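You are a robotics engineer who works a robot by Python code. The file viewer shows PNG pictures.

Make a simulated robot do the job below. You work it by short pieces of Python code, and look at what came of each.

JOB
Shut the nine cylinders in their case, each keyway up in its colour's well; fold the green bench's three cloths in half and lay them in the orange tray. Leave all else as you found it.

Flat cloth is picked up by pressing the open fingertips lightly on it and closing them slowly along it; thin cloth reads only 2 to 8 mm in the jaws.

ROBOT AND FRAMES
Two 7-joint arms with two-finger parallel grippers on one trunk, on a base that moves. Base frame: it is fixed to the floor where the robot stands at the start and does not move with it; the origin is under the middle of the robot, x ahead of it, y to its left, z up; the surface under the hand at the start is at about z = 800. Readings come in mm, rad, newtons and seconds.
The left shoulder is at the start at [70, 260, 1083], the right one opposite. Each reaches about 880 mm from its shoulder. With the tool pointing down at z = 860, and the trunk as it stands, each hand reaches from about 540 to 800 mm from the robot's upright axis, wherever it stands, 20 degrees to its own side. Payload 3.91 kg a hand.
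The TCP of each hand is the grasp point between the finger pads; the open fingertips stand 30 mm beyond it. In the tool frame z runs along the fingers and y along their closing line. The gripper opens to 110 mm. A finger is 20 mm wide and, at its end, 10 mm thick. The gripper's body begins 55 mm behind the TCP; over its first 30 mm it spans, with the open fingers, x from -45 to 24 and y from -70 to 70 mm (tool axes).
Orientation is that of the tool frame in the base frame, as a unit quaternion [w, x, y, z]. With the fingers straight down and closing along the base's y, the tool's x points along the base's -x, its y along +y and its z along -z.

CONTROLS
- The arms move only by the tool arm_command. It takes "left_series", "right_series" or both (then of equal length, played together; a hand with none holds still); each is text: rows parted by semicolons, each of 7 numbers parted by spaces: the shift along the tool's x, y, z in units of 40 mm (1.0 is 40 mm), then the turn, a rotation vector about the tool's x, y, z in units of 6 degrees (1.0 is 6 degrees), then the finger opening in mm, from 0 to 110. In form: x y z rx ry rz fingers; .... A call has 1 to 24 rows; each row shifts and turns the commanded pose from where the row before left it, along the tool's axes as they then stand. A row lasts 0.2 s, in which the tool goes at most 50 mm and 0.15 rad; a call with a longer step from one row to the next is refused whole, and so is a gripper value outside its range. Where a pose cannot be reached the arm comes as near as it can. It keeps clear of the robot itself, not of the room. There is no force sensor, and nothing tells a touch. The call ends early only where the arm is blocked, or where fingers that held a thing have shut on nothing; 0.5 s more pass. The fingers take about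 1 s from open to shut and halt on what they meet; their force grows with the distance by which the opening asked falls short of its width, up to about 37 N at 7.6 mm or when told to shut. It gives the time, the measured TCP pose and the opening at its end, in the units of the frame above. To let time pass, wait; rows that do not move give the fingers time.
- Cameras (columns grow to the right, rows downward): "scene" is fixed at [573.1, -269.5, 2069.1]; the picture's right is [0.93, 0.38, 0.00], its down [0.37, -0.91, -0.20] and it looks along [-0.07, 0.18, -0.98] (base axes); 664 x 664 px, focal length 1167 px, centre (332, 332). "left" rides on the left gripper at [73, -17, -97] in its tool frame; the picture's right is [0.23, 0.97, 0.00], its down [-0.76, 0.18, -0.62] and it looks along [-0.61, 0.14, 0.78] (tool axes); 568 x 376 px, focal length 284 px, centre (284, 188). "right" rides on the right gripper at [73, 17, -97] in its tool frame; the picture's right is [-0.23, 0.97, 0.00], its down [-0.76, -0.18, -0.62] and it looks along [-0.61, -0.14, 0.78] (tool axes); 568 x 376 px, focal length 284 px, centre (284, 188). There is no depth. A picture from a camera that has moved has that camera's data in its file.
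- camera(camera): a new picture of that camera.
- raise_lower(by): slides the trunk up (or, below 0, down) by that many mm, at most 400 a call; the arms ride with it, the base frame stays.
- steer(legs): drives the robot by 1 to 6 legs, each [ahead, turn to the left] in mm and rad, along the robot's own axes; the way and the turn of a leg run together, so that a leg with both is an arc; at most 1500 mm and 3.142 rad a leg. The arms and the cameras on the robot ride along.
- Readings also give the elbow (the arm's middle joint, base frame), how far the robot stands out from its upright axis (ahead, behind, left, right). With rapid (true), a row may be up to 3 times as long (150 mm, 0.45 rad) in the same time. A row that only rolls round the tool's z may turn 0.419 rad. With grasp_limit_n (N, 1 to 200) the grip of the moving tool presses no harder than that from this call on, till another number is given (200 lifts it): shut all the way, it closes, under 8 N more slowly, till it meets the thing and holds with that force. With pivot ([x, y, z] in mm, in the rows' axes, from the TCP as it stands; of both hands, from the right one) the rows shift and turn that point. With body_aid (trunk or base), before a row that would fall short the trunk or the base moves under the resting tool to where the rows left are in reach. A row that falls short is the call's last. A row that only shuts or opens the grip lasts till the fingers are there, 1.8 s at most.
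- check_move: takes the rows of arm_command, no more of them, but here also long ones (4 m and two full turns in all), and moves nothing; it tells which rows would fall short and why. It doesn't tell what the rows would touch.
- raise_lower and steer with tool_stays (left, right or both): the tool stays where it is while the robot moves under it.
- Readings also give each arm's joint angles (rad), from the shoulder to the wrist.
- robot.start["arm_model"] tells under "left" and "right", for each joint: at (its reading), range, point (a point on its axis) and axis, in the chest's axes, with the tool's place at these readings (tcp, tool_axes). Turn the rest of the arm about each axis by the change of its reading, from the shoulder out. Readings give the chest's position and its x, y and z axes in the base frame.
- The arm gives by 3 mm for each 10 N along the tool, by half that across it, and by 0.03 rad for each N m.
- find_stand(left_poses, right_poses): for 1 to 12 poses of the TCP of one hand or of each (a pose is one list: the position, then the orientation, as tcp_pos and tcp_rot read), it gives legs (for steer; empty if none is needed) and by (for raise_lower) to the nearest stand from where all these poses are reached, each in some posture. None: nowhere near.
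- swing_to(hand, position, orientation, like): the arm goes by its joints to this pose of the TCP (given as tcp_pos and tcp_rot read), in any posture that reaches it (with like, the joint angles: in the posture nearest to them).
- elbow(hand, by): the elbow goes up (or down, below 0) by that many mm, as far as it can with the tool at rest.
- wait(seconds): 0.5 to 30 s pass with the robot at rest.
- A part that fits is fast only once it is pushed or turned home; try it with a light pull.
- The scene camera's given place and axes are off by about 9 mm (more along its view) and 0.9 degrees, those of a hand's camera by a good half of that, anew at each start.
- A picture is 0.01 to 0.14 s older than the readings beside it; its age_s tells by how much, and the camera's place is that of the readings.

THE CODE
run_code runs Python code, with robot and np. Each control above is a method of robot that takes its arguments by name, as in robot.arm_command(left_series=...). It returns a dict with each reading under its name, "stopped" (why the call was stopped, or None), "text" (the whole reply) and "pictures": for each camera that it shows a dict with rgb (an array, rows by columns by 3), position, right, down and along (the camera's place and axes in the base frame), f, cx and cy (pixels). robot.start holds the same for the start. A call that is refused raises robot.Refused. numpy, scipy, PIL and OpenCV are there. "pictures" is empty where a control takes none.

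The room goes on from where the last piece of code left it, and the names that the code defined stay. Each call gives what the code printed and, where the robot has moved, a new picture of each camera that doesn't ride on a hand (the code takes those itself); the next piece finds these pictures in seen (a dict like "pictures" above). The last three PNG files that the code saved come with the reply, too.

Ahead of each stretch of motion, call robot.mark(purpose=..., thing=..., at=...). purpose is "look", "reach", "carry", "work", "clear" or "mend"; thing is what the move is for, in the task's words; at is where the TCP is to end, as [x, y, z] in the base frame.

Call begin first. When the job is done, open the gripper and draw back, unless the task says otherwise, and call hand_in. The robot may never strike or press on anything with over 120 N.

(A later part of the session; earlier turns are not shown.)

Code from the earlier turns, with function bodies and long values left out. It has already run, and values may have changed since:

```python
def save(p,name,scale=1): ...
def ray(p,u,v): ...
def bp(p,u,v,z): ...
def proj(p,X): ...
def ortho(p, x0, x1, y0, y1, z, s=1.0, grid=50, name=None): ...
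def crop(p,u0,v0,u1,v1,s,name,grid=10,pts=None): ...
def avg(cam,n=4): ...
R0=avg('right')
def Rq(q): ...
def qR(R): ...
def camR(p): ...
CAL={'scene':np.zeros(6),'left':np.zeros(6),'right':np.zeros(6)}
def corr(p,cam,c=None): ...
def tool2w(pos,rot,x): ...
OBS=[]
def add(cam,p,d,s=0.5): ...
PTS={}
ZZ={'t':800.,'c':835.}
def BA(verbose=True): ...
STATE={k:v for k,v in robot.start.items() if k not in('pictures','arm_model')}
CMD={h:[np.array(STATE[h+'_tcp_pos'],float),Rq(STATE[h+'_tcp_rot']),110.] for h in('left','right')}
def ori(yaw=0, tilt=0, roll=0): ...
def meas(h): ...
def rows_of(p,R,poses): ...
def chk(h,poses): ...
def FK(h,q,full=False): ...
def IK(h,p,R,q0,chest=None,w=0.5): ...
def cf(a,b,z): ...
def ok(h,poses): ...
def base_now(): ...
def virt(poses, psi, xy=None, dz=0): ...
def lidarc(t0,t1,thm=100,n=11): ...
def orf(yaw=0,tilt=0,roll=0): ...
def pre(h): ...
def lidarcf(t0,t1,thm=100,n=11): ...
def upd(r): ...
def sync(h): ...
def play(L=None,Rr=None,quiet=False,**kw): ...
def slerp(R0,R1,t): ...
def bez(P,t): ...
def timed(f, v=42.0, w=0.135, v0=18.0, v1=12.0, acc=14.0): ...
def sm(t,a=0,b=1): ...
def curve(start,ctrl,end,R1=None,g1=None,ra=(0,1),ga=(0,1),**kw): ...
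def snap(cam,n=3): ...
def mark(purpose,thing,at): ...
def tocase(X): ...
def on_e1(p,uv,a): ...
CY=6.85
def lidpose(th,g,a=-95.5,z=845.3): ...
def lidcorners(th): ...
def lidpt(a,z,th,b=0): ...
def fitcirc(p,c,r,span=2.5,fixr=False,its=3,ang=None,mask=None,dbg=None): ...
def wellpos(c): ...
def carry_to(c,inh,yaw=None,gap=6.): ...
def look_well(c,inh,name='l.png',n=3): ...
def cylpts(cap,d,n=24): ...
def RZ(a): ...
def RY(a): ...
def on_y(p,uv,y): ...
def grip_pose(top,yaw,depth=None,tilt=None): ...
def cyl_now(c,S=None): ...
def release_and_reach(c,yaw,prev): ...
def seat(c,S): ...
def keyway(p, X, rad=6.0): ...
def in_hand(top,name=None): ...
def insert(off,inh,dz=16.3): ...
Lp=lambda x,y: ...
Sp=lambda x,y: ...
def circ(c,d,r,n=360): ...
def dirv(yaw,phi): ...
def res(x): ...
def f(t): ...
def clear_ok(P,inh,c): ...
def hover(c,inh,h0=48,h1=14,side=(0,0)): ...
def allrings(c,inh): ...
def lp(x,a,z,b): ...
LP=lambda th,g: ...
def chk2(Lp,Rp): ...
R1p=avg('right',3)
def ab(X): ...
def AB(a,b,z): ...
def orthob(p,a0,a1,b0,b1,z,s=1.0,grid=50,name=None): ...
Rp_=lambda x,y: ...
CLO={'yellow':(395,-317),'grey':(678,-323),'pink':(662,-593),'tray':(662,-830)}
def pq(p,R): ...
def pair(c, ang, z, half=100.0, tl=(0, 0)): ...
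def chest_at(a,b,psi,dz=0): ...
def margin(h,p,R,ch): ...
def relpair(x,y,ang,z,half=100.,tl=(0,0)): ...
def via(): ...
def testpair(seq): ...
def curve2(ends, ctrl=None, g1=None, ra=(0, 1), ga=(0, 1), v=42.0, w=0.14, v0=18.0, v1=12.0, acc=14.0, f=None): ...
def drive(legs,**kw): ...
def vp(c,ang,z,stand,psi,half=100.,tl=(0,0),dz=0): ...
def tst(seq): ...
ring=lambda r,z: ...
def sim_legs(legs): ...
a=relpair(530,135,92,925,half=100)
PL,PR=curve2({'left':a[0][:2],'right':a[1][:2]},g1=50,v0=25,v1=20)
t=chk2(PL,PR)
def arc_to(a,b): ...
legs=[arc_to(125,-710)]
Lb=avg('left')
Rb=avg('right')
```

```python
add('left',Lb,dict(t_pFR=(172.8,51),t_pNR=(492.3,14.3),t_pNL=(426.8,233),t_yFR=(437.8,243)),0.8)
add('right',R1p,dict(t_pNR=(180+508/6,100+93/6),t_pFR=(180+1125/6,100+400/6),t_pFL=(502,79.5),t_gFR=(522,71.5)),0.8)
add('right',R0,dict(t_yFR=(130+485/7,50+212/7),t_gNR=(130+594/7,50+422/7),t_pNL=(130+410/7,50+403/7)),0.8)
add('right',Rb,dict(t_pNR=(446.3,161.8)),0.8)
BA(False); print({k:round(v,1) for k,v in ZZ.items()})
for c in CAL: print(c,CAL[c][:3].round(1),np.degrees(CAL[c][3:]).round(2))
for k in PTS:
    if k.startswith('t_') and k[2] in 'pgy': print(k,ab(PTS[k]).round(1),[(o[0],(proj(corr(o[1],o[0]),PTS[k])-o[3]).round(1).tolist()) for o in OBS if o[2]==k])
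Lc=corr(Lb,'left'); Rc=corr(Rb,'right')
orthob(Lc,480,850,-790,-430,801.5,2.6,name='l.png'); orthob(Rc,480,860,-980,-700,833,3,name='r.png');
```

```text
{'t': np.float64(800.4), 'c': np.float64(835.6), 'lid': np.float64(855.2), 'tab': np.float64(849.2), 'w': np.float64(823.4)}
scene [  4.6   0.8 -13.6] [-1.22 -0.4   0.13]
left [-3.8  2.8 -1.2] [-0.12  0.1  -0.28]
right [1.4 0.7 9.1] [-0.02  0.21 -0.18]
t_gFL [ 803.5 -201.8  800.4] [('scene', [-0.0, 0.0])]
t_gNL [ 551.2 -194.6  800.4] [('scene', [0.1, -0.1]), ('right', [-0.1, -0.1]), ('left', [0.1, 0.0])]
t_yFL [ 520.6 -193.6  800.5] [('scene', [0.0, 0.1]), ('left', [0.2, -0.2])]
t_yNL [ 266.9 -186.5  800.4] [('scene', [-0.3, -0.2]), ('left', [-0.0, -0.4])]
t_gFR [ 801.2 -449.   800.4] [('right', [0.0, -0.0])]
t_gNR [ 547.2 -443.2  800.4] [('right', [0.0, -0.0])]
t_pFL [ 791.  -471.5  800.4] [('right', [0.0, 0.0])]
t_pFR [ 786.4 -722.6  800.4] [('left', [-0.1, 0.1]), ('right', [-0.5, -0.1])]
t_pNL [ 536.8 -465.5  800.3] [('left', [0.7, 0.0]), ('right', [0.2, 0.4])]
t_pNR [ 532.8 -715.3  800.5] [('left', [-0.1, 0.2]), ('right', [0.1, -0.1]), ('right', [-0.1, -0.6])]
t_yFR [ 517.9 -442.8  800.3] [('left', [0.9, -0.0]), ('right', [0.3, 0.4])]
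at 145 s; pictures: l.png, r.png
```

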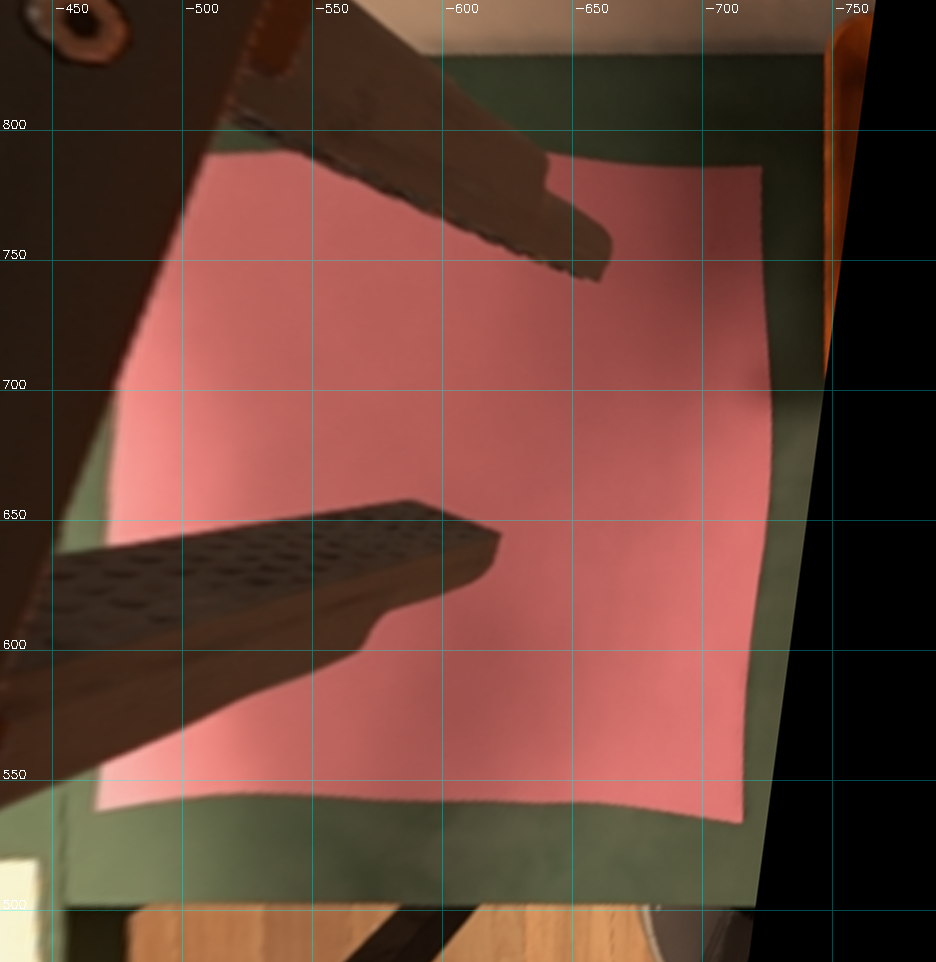

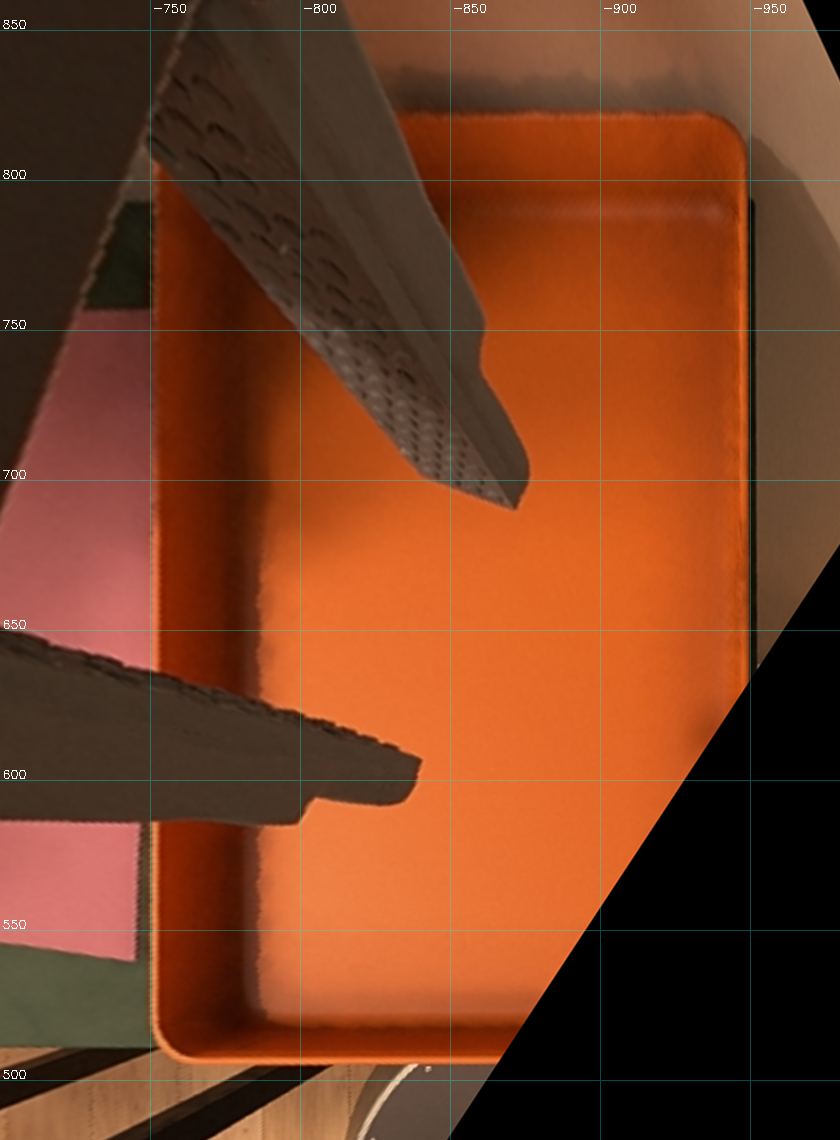

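```python
def two(Lab,Rab,z,g,tl=(0,0)):
    # fingertip places (bench a,b) of the left and the right hand -> poses
    d=np.array(Lab,float)-np.array(Rab,float); ang=np.degrees(np.arctan2(d[1],d[0])); z=np.broadcast_to(z,2); out=[]
    for c,t,zz in zip((Lab,Rab),tl,z):
        R=ori(CY+ang,t); out.append((AB(c[0],c[1],zz)-30*R[:,2],R,g))
    return out
def play2(seq,**kw):
    PL=[s[0] for s in seq]; PR=[s[1] for s in seq]
    t=chk2(PL[:24],PR[:24]); assert t.startswith('every'),t
    return play(PL,PR,**kw)
def tips():
    return {h:ab(meas(h)[0]+30*meas(h)[1][:,2]).round(1).tolist() for h in('left','right')}
PK=((665,-497),(661.5,-701))
mark('reach','the pink cloth',AB(663,-599,831))
r=drive([[0,np.radians(20)]])
a=two(*PK,801.0,52)
PL,PR=curve2({'left':a[0][:2],'right':a[1][:2]},ctrl={'left':[a[0][0]+[0,0,70]],'right':[a[1][0]+[0,0,70]]},g1=52,ra=(0,.6),ga=(0,.2),v=36,v0=20,v1=5,acc=8)
PL=[(p,R,54) for p,R,g in PL]; PR=[(p,R,54) for p,R,g in PR]
r=play2(list(zip(PL,PR)),grasp_limit_n=200); print(tips())
Lb=snap('left'); Rb=snap('right'); save(Lb,'l.png',2); save(Rb,'r.png',2)
```

```text
base [ 116. -717.] heading(bench) -2.5 stopped None t 146.4
left t 148.4 pos [ 719.7 -414.5  831.9] err [ 0.2 -0.4  0.9] rot [0.07 0.25 0.13] grip 53.8 q [ 1.94  0.47 -2.17  1.76 -1.1   0.24 -1.87]
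right t 148.4 pos [ 740.5 -617.4  831.9] err [ 0.1 -0.3  0.9] rot [-0.24 -0.09  0.13] grip 54.0 q [ 1.92 -0.21 -2.19  1.33 -0.97  0.49  1.55]
{'left': [665.0, -497.3, 801.9], 'right': [661.6, -701.4, 801.9]}
at 148 s; pictures: scene, l.png, r.png
```

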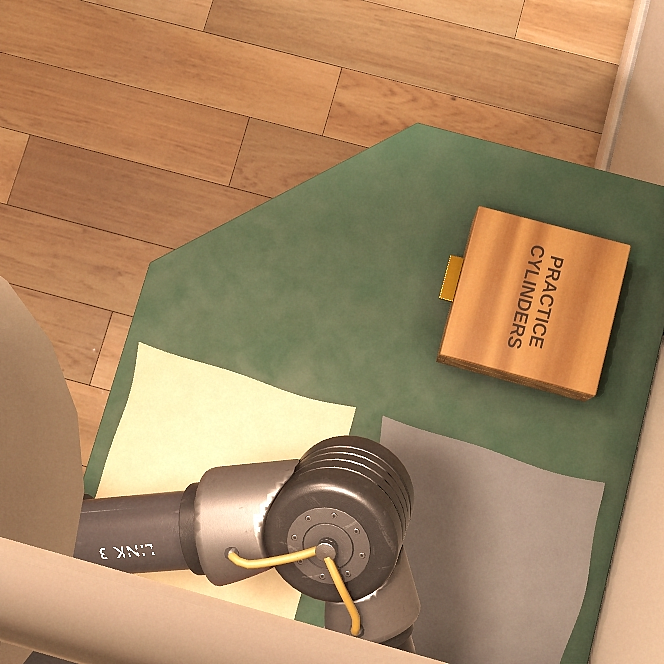

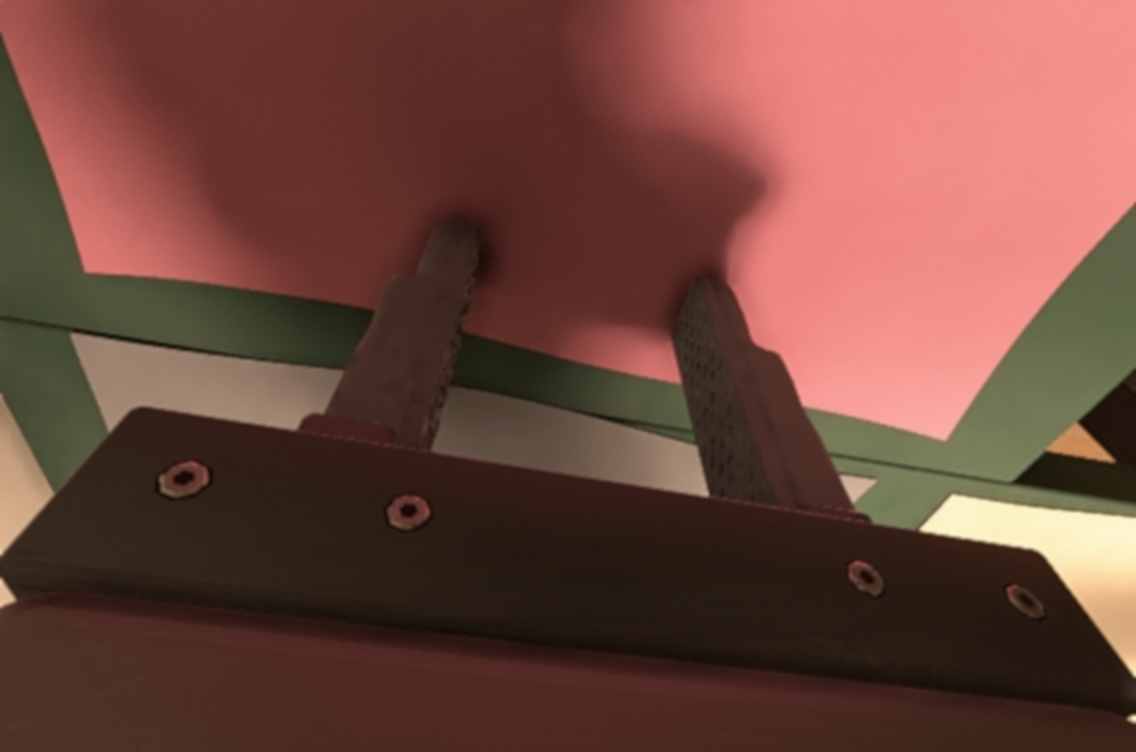

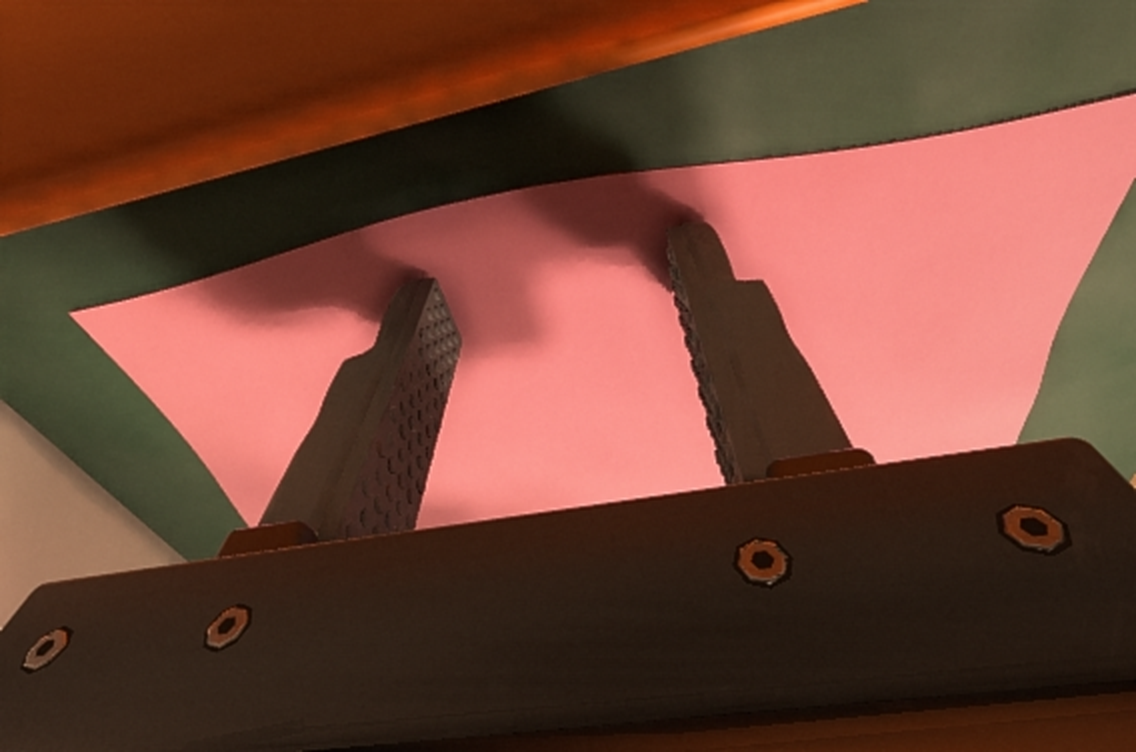

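```python
mark('work','the pink cloth',AB(663,-599,831))
seq=[two(*PK,799.9,54)]+[two(*PK,799.9,g) for g in(49,43,37,31,25,19,13,7,0)]
r=play2(seq); print(tips())
Lb=snap('left'); Rb=snap('right'); save(Lb,'l.png',2); save(Rb,'r.png',2)
```

```text
left t 151.5 pos [ 719.4 -415.2  831.8] err [-0.1 -1.1  1.9] rot [ 0.33 -0.15  0.05] grip 2.3 q [ 1.94  0.47 -2.17  1.76 -1.1   0.24 -1.86]
right t 151.5 pos [ 738.7 -617.7  831.6] err [-1.7 -0.6  1.7] rot [ 0.15  0.17 -0.03] grip 2.3 q [ 1.92 -0.2  -2.18  1.34 -0.97  0.48  1.56]
{'left': [664.8, -497.9, 801.8], 'right': [659.7, -701.3, 801.6]}
at 152 s; pictures: scene, l.png, r.png
```

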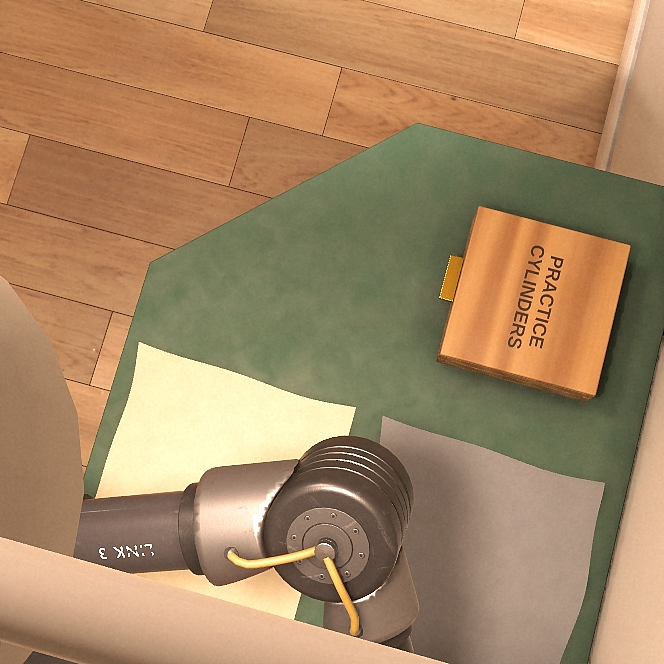

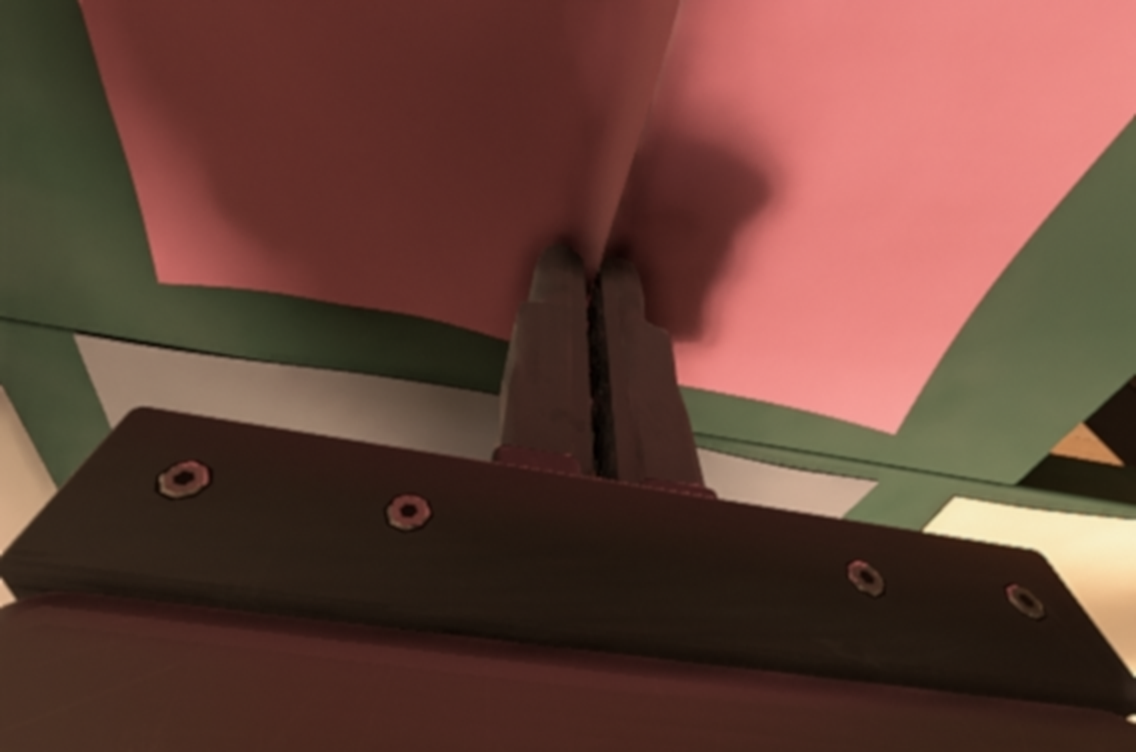

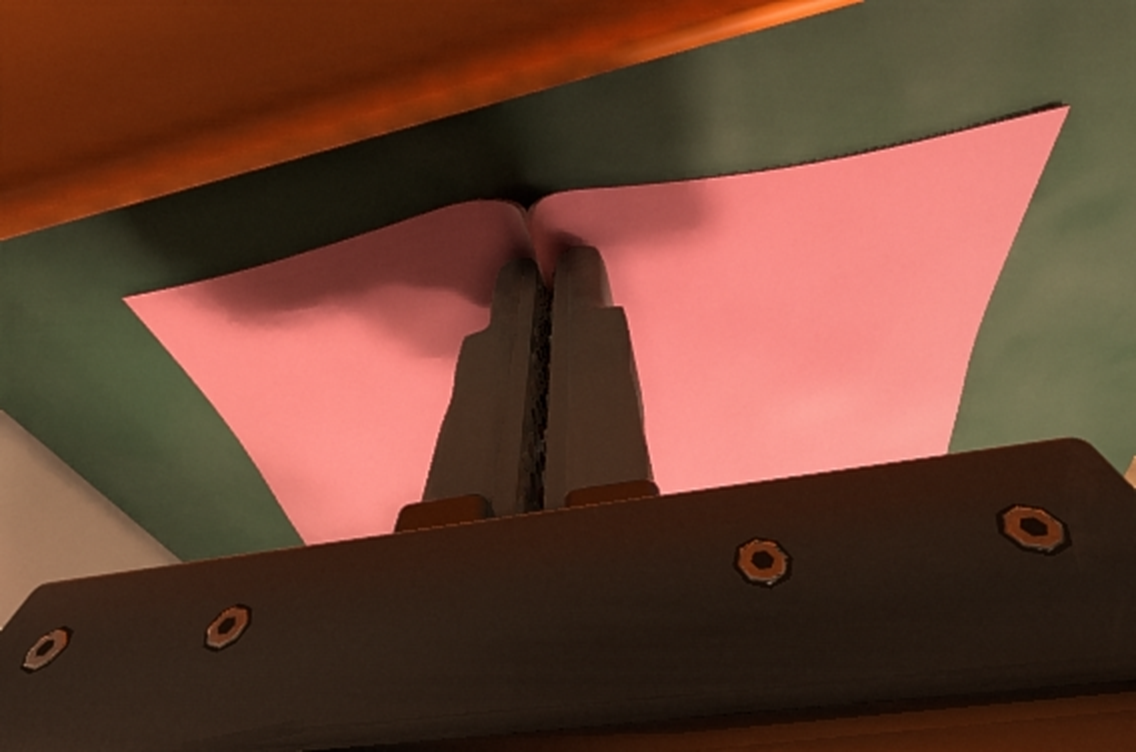

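```python
print('FL',ab(bp(Lb,79.5,141,801)).round(),'NL',ab(bp(Lb,448,217,801)).round(),'FR',ab(bp(Rb,61.5,148.5,801)).round(),'NR',ab(bp(Rb,535,52.5,801)).round())
mark('work','the pink cloth',AB(663,-599,960))
seq=[two(*PK,z,0) for z in(803,810,822,838,856,874,891,906,918,926,930)]
r=play2(seq); print(tips())
Lb=snap('left'); Rb=snap('right'); save(Lb,'l.png',2); save(Rb,'r.png',2)
```

```text
FL [ 773. -474.  801.] NL [ 556. -466.  801.] FR [ 764. -724.  801.] NR [ 552. -716.  801.]
left t 154.2 pos [ 719.4 -414.9  960.5] err [-0.1 -0.8  0.5] rot [0.16 0.01 0.05] grip 2.3 q [ 2.17  0.47 -2.09  1.74 -1.27  0.48 -1.92]
right t 154.2 pos [ 740.4 -617.4  959.9] err [ 0.  -0.3 -0.1] rot [ 0.16  0.01 -0.19] grip 2.3 q [ 2.14 -0.18 -2.09  1.3  -1.1   0.7   1.48]
{'left': [664.8, -497.7, 930.5], 'right': [661.5, -701.2, 929.9]}
at 156 s; pictures: scene, l.png, r.png
```

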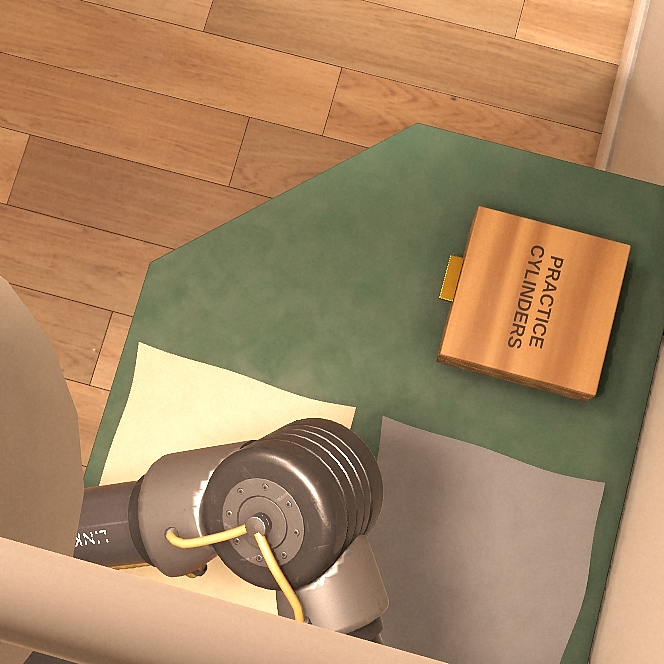

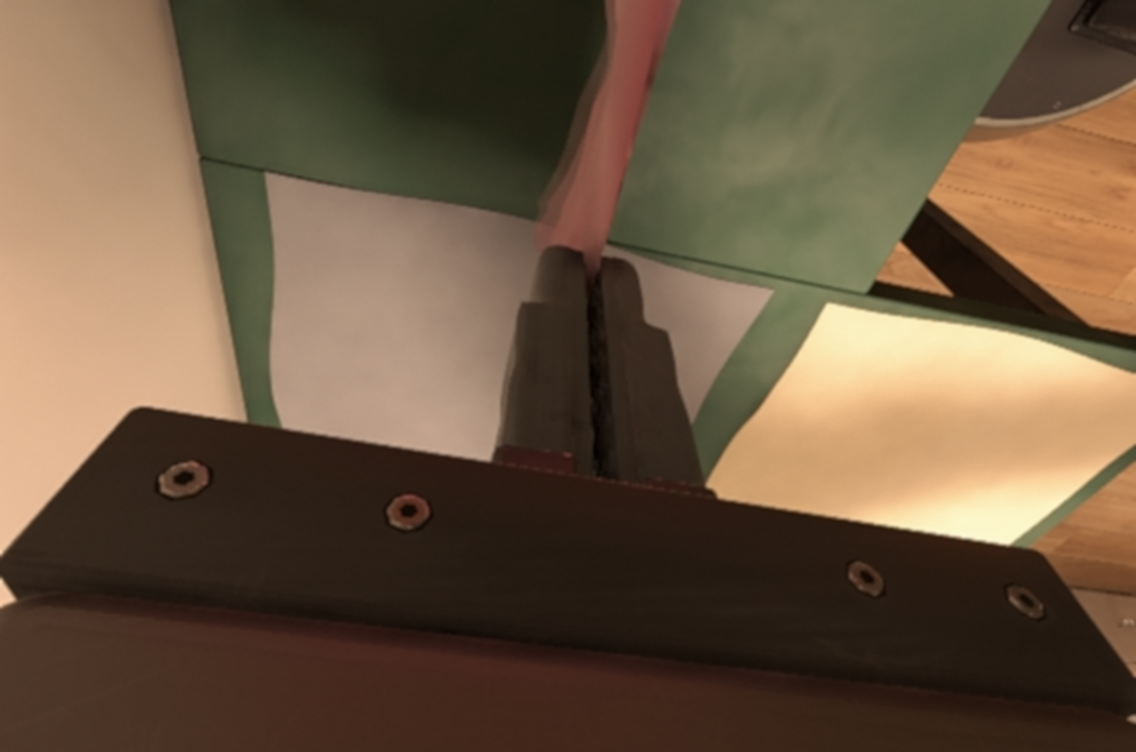

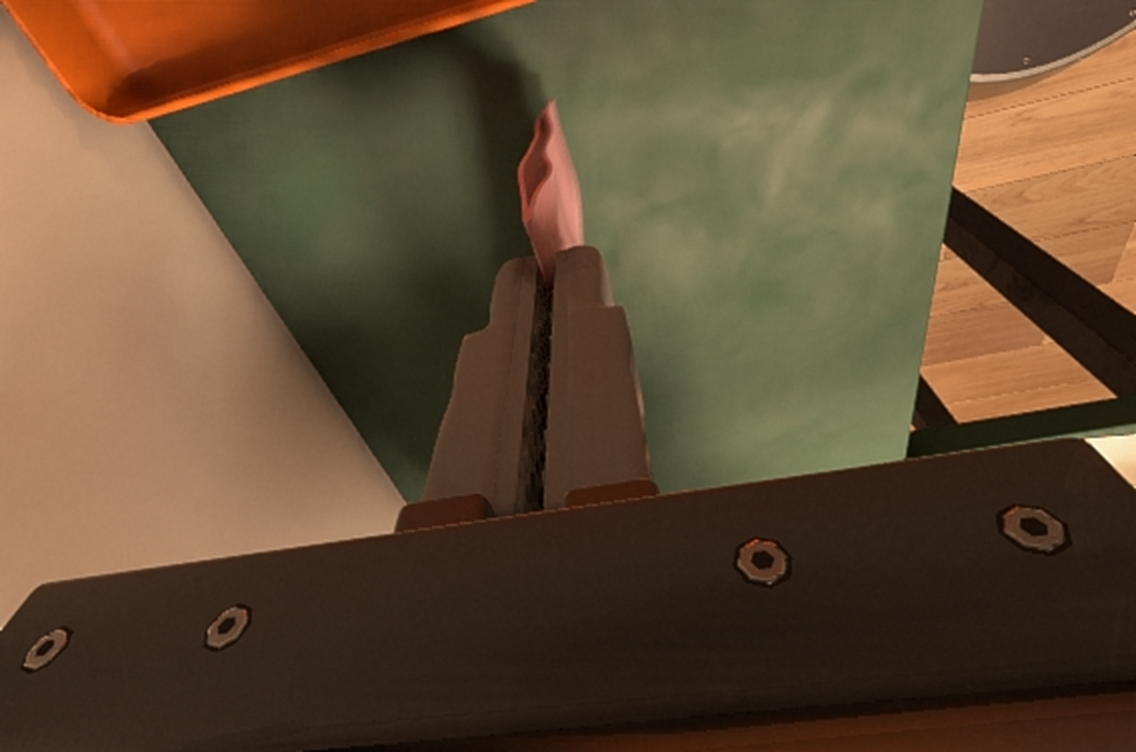

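```python
def pairab(c,ang,z,half,g=0,tl=(0,0)):
    u=np.array([np.cos(np.radians(ang)),np.sin(np.radians(ang))]); c=np.array(c,float); return two(c+half*u,c-half*u,z,g,tl)
def now_pair():
    T=[ab(CMD[h][0]+30*CMD[h][1][:,2]) for h in('left','right')]; d=T[0]-T[1]
    return (T[0]+T[1])[:2]/2,np.degrees(np.arctan2(d[1],d[0])),(T[0][2]+T[1][2])/2,np.linalg.norm(d)/2
def rel_to(c,ang,stand,psi):
    # the place, from the present stand, that the pair must take so that it comes to (c,ang) when the base stands at (stand,psi)
    b,h=base_now(); h=np.degrees(h)-CY; M=RZ(h-psi)[:2,:2]
    return ab(b)[:2]+M@(np.array(c,float)-stand),ang+h-psi
def swing_pair(c1,a1,z1,half,tl1,**kw):
    c0,a0,z0,h0=now_pair()
    def f(t): return pairab(c0+(c1-c0)*t,a0+(a1-a0)*t,z0+(z1-z0)*sm(t,0,.5),h0+(half-h0)*sm(t,0,.3),0,(tl1[0]*t,tl1[1]*t))
    PL,PR=curve2(None,f=f,**kw); return list(zip(PL,PR))
TL=(6,0); HALF=101.5
stand=ab(base_now()[0])[:2]
def lay_path(a0,b0,zf,half,tl):
    return [pairab((a0,b0-db),0,zf+dz,half,0,tl) for db,dz in((-3,136),(-2,122),(1,112),(8,106),(20,98),(34,87),(48,74),(62,60),(76,46),(90,32),(102,20),(112,11),(118,7))]
def vseq(seq,stand,psi): return [virt(s,psi+CY,AB(stand[0],stand[1],0)[:2]) for s in seq]
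for psi in(-27,-25,-23,-21,-19):
    c1,a1=rel_to((660,-770),0,stand,psi); seq=swing_pair(c1,a1,952,HALF,TL,v=22,w=.11,v0=10,v1=8,acc=6)
    print(psi,len(seq),tst(seq+vseq(lay_path(660,-775,804,HALF,TL)[::2],stand,psi))[1][:150])
```

```text
-27 13 right hand would fall short: row 12 (row 12: the arm would meet the robot's body; short by 9.0 mm and 0.052 rad; another posture of the arm reaches th
-25 13 every row is in reach
-23 13 every row is in reach
-21 14 every row is in reach
-19 14 every row is in reach
at 156 s; pictures: scene
```

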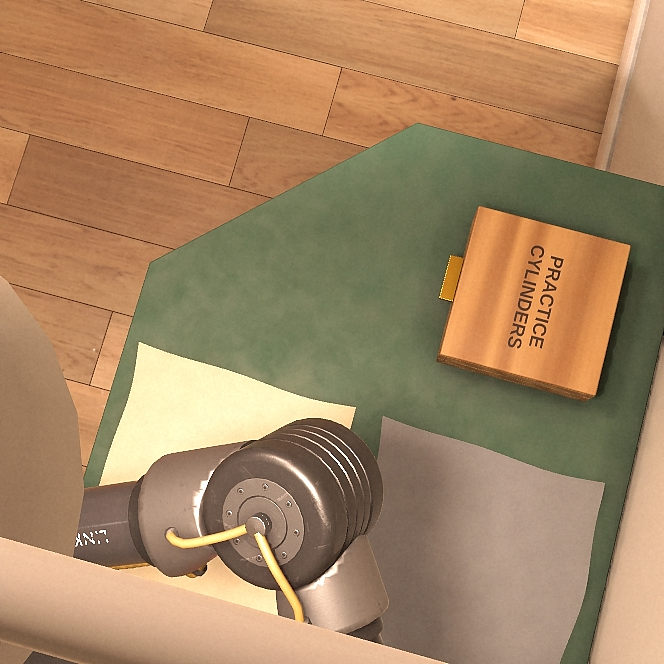

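```python
PSI=-22.
def to_psi(psi): return np.radians(psi+CY)-base_now()[1]
c1,a1=rel_to((660,-772),0,stand,PSI); seq=swing_pair(c1,a1,952,HALF,TL,v=22,w=.11,v0=10,v1=8,acc=6)
mark('carry','the pink cloth',AB(660,-893,841))
r=play2(seq); assert not r['stopped']
r=drive([[0,to_psi(PSI)]]); print(tips(),STATE['left_grip_width'],STATE['right_grip_width'])
Lb=snap('left',1); Rb=snap('right',1); save(Lb,'l.png',2); save(Rb,'r.png',2)
```

```text
left t 159.3 pos [ 800.2 -463.1  982.3] err [-0.4 -1.   0.5] rot [ 0.05  0.36 -0.19] grip 2.3 q [ 2.31  0.12 -2.53  1.48 -0.8   0.7  -3.02]
right t 159.3 pos [ 621.3 -552.1  981.9] err [-0.3 -1.3 -0.1] rot [ 0.22  0.05 -0.  ] grip 2.5 q [ 2.17 -0.27 -1.77  1.49 -1.24  0.6   2.98]
base [ 118. -713.] heading(bench) -22.0 stopped None t 161.3
{'left': [758.6, -769.8, 952.3], 'right': [556.6, -771.0, 952.0]} 2.3 2.5
at 162 s; pictures: scene, l.png, r.png
```

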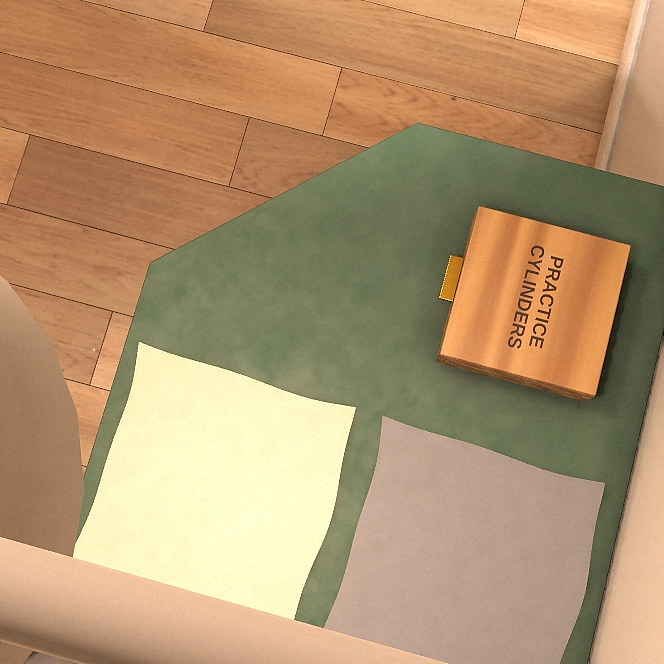

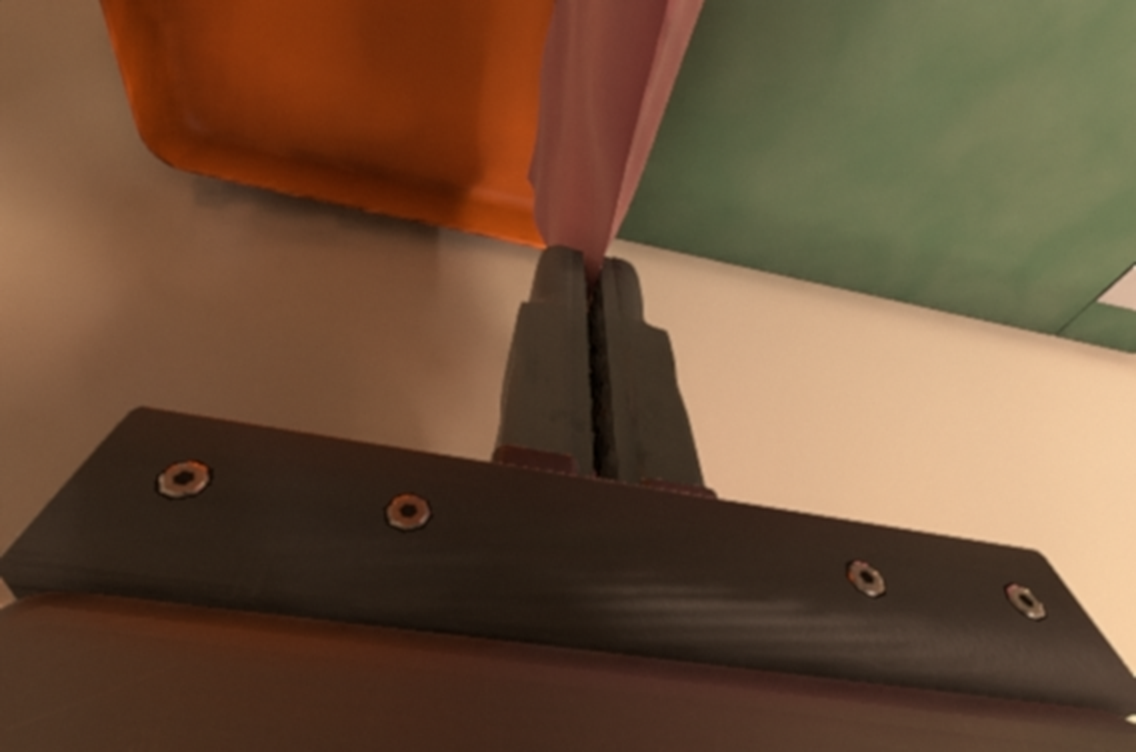

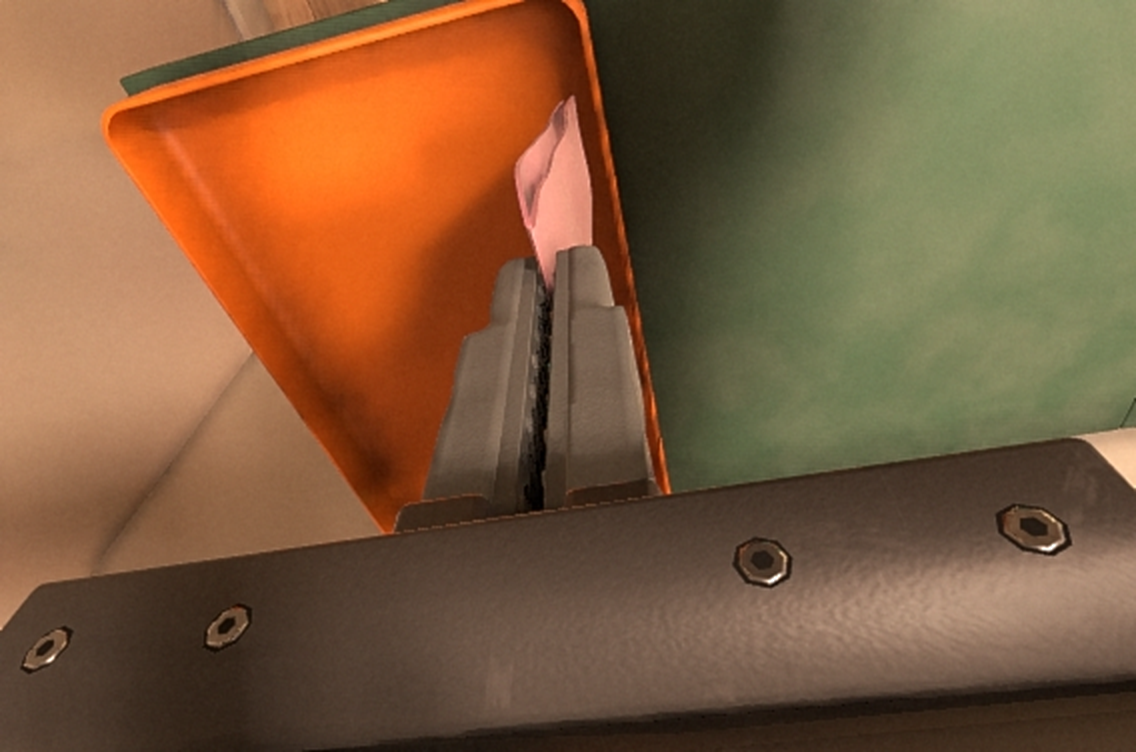

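```python
seq=lay_path(661,-779,804,HALF,TL)
r=play2(seq); print(tips())
Lb=snap('left',2); Rb=snap('right',2); save(Lb,'l.png',2); save(Rb,'r.png',2)
```

```text
left t 167.5 pos [ 860.2 -799.5  841. ] err [-0.7  0.5  0.2] rot [-0.01 -0.2   0.15] grip 2.3 q [ 1.93 -0.18 -2.55  1.06 -0.74  0.67 -2.93]
right t 167.5 pos [ 661.9 -823.4  841.6] err [-0.6  0.5  0.6] rot [ 0.12 -0.11 -0.2 ] grip 2.5 q [ 1.9  -0.01 -1.97  1.7  -1.13  0.27  2.91]
{'left': [761.9, -896.4, 811.2], 'right': [559.0, -896.4, 811.6]}
at 168 s; pictures: scene, l.png, r.png
```

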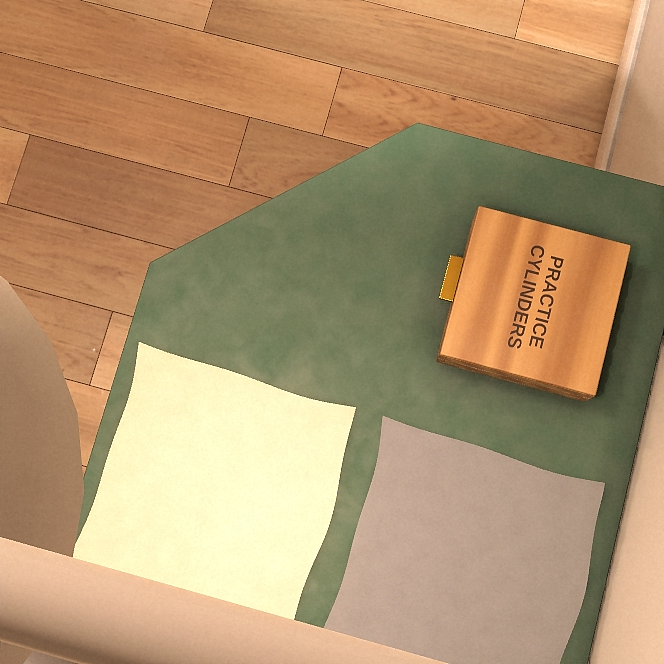

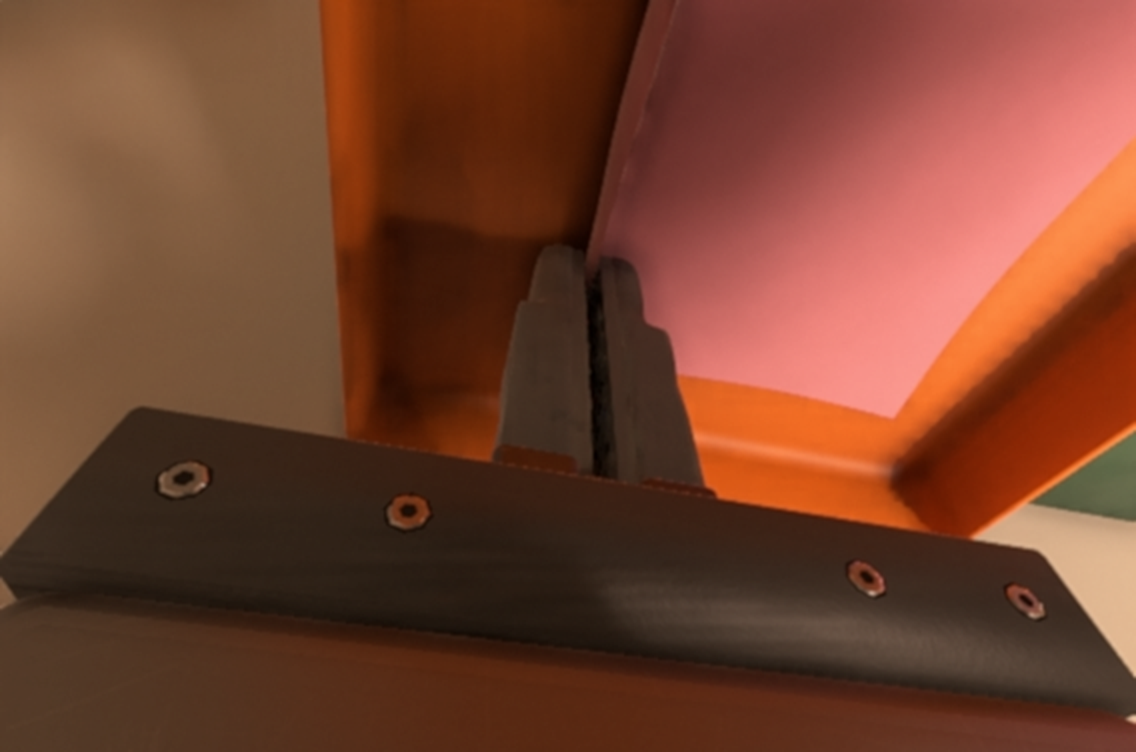

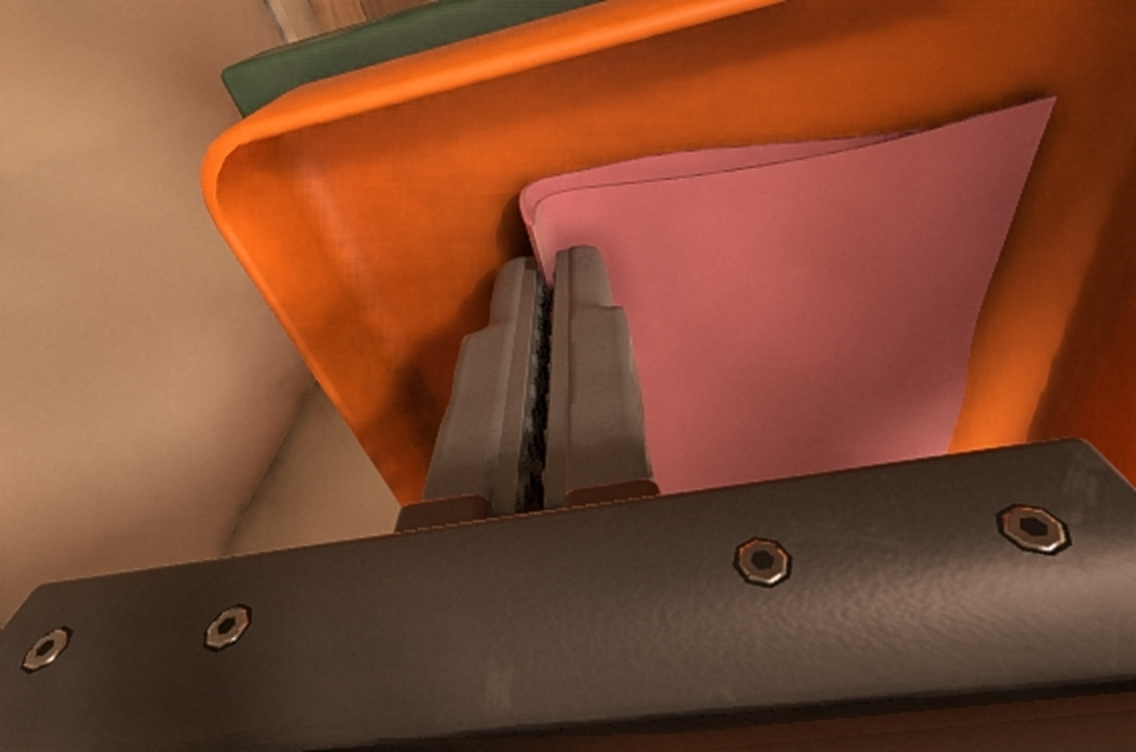

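```python
mark('clear','the pink cloth',AB(661,-880,950))
seq=[pairab((661,-897),0,811,HALF,g,TL) for g in(14,28,42)]
r=play2(seq); print(tips())
Lb=snap('left',2); Rb=snap('right',2); save(Lb,'l.png',2); save(Rb,'r.png',2)
```

```text
left t 168.9 pos [ 860.9 -799.5  841.4] err [-0.   0.5  0.6] rot [-0.02 -0.09  0.27] grip 42.5 q [ 1.93 -0.18 -2.56  1.06 -0.74  0.67 -2.93]
right t 168.9 pos [ 662.6 -823.8  840.9] err [ 0.1  0.1 -0.1] rot [ 0.23  0.01 -0.2 ] grip 42.5 q [ 1.9  -0.01 -1.97  1.7  -1.13  0.27  2.9 ]
{'left': [762.6, -896.5, 811.6], 'right': [559.6, -896.8, 810.9]}
at 169 s; pictures: scene, l.png, r.png
```

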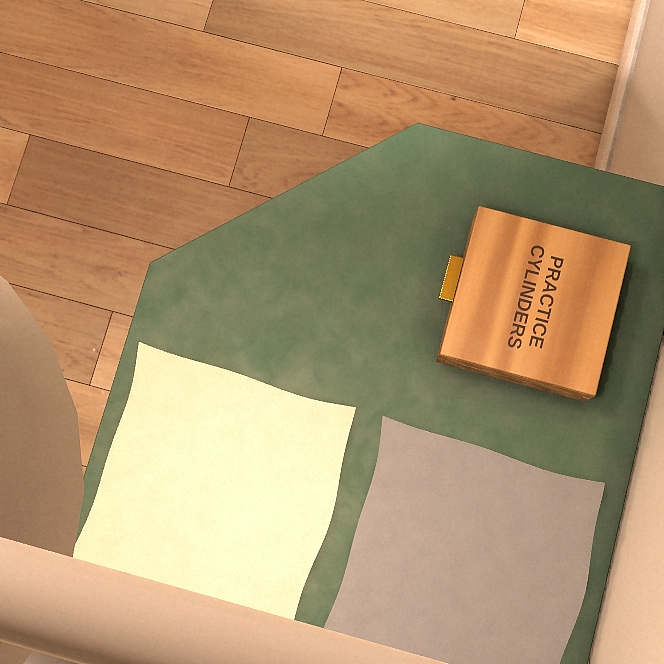

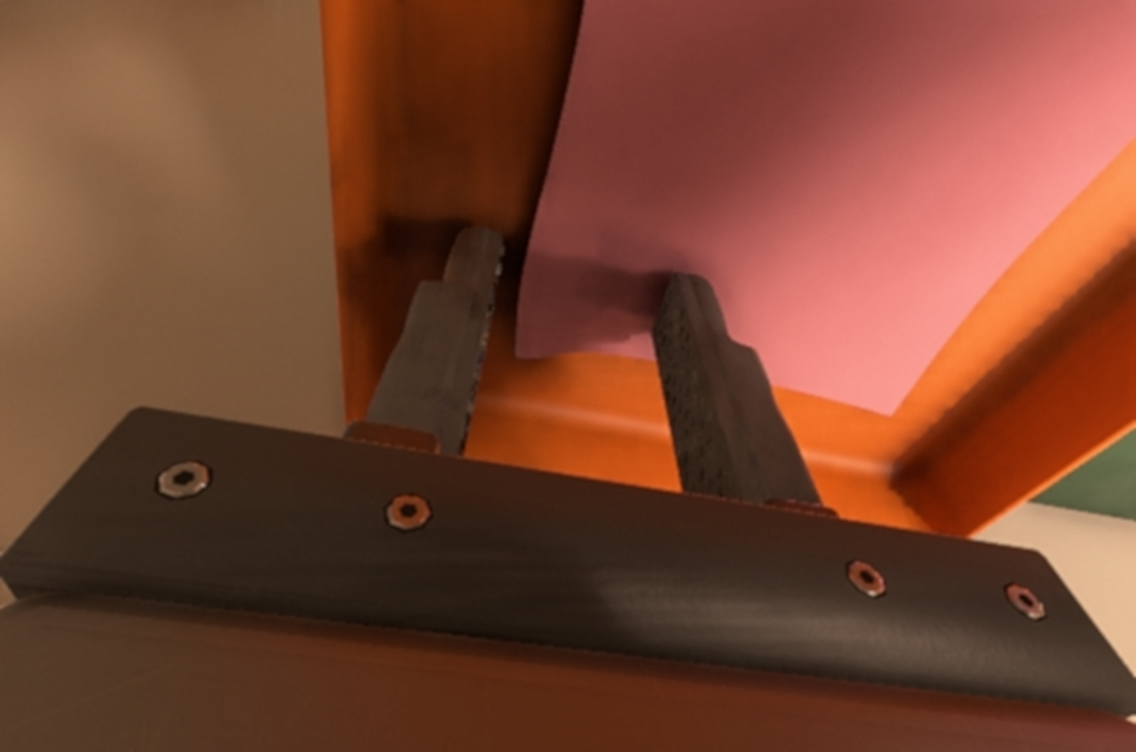

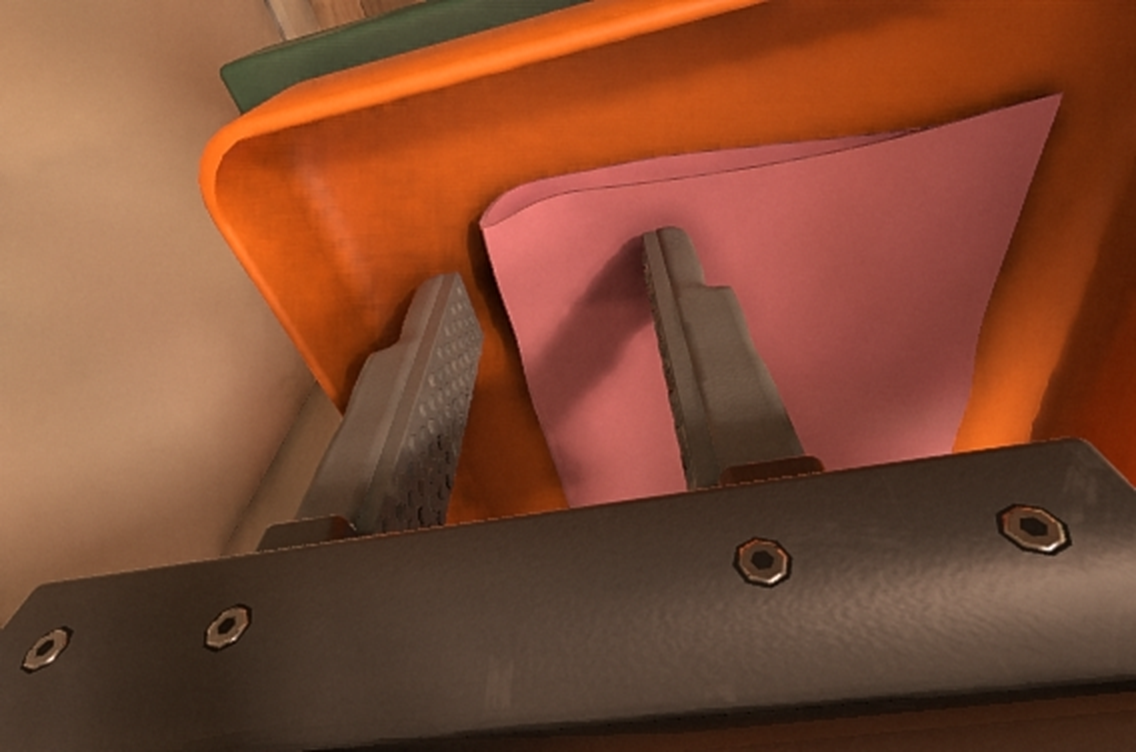

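```python
def rel_ab(x,y,ang):
    b,h=base_now(); h=np.degrees(h)-CY; return ab(b)[:2]+RZ(h)[:2,:2]@np.array([x,y],float),ang+h
def leave(c1,a1,z1,half,g1,zc=70):
    c0,a0,z0,h0=now_pair(); g0=CMD['left'][2]
    tl0=np.degrees(np.arccos(np.clip(-CMD['left'][1][2,2],-1,1)))
    def f(t):
        X=bez([[*c0,z0],[*c0,z0+zc],[*(c0*.7+c1*.3),z1],[*c1,z1]],t); k=sm(t,.3,1)
        return pairab(X[:2],a0+(a1-a0)*k,X[2],h0+(half-h0)*k,g0+(g1-g0)*(t>.4),(tl0*(1-k),0))
    PL,PR=curve2(None,f=f,v=36,v0=12,v1=18,acc=12); return list(zip(PL,PR))
c1,a1=rel_ab(445,60,58); seq=leave(c1,a1,925,102,54)
print(len(seq),tst(seq)[1])
mark('reach','the grey cloth',AB(678,-323,831))
r=play2(seq); print(STATE['stands out'],ab(STATE['right_elbow']).round())
Lb=snap('left',2); Rb=snap('right',2); save(Rb,'r.png',2)
orthob(Rb,490,840,-970,-730,807,3,name='r2.png');
```

```text
9 every row is in reach
left t 171.2 pos [ 722.6 -681.4  955.3] err [0.2 1.5 0.3] rot [-0.21 -0.08  0.09] grip 54.4 q [ 2.25  0.29 -2.15  1.87 -1.03  0.51 -2.16]
right t 171.2 pos [ 572.7 -821.3  955. ] err [-0.2  0.4  0. ] rot [ 0.04 -0.11 -0.17] grip 54.5 q [ 2.17  0.09 -1.8   2.07 -1.12  0.44  2.58]
[560.0, 280.0, 410.0, 340.0] [  379. -1099.  1293.]
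at 171 s; pictures: scene, r.png, r2.png
```

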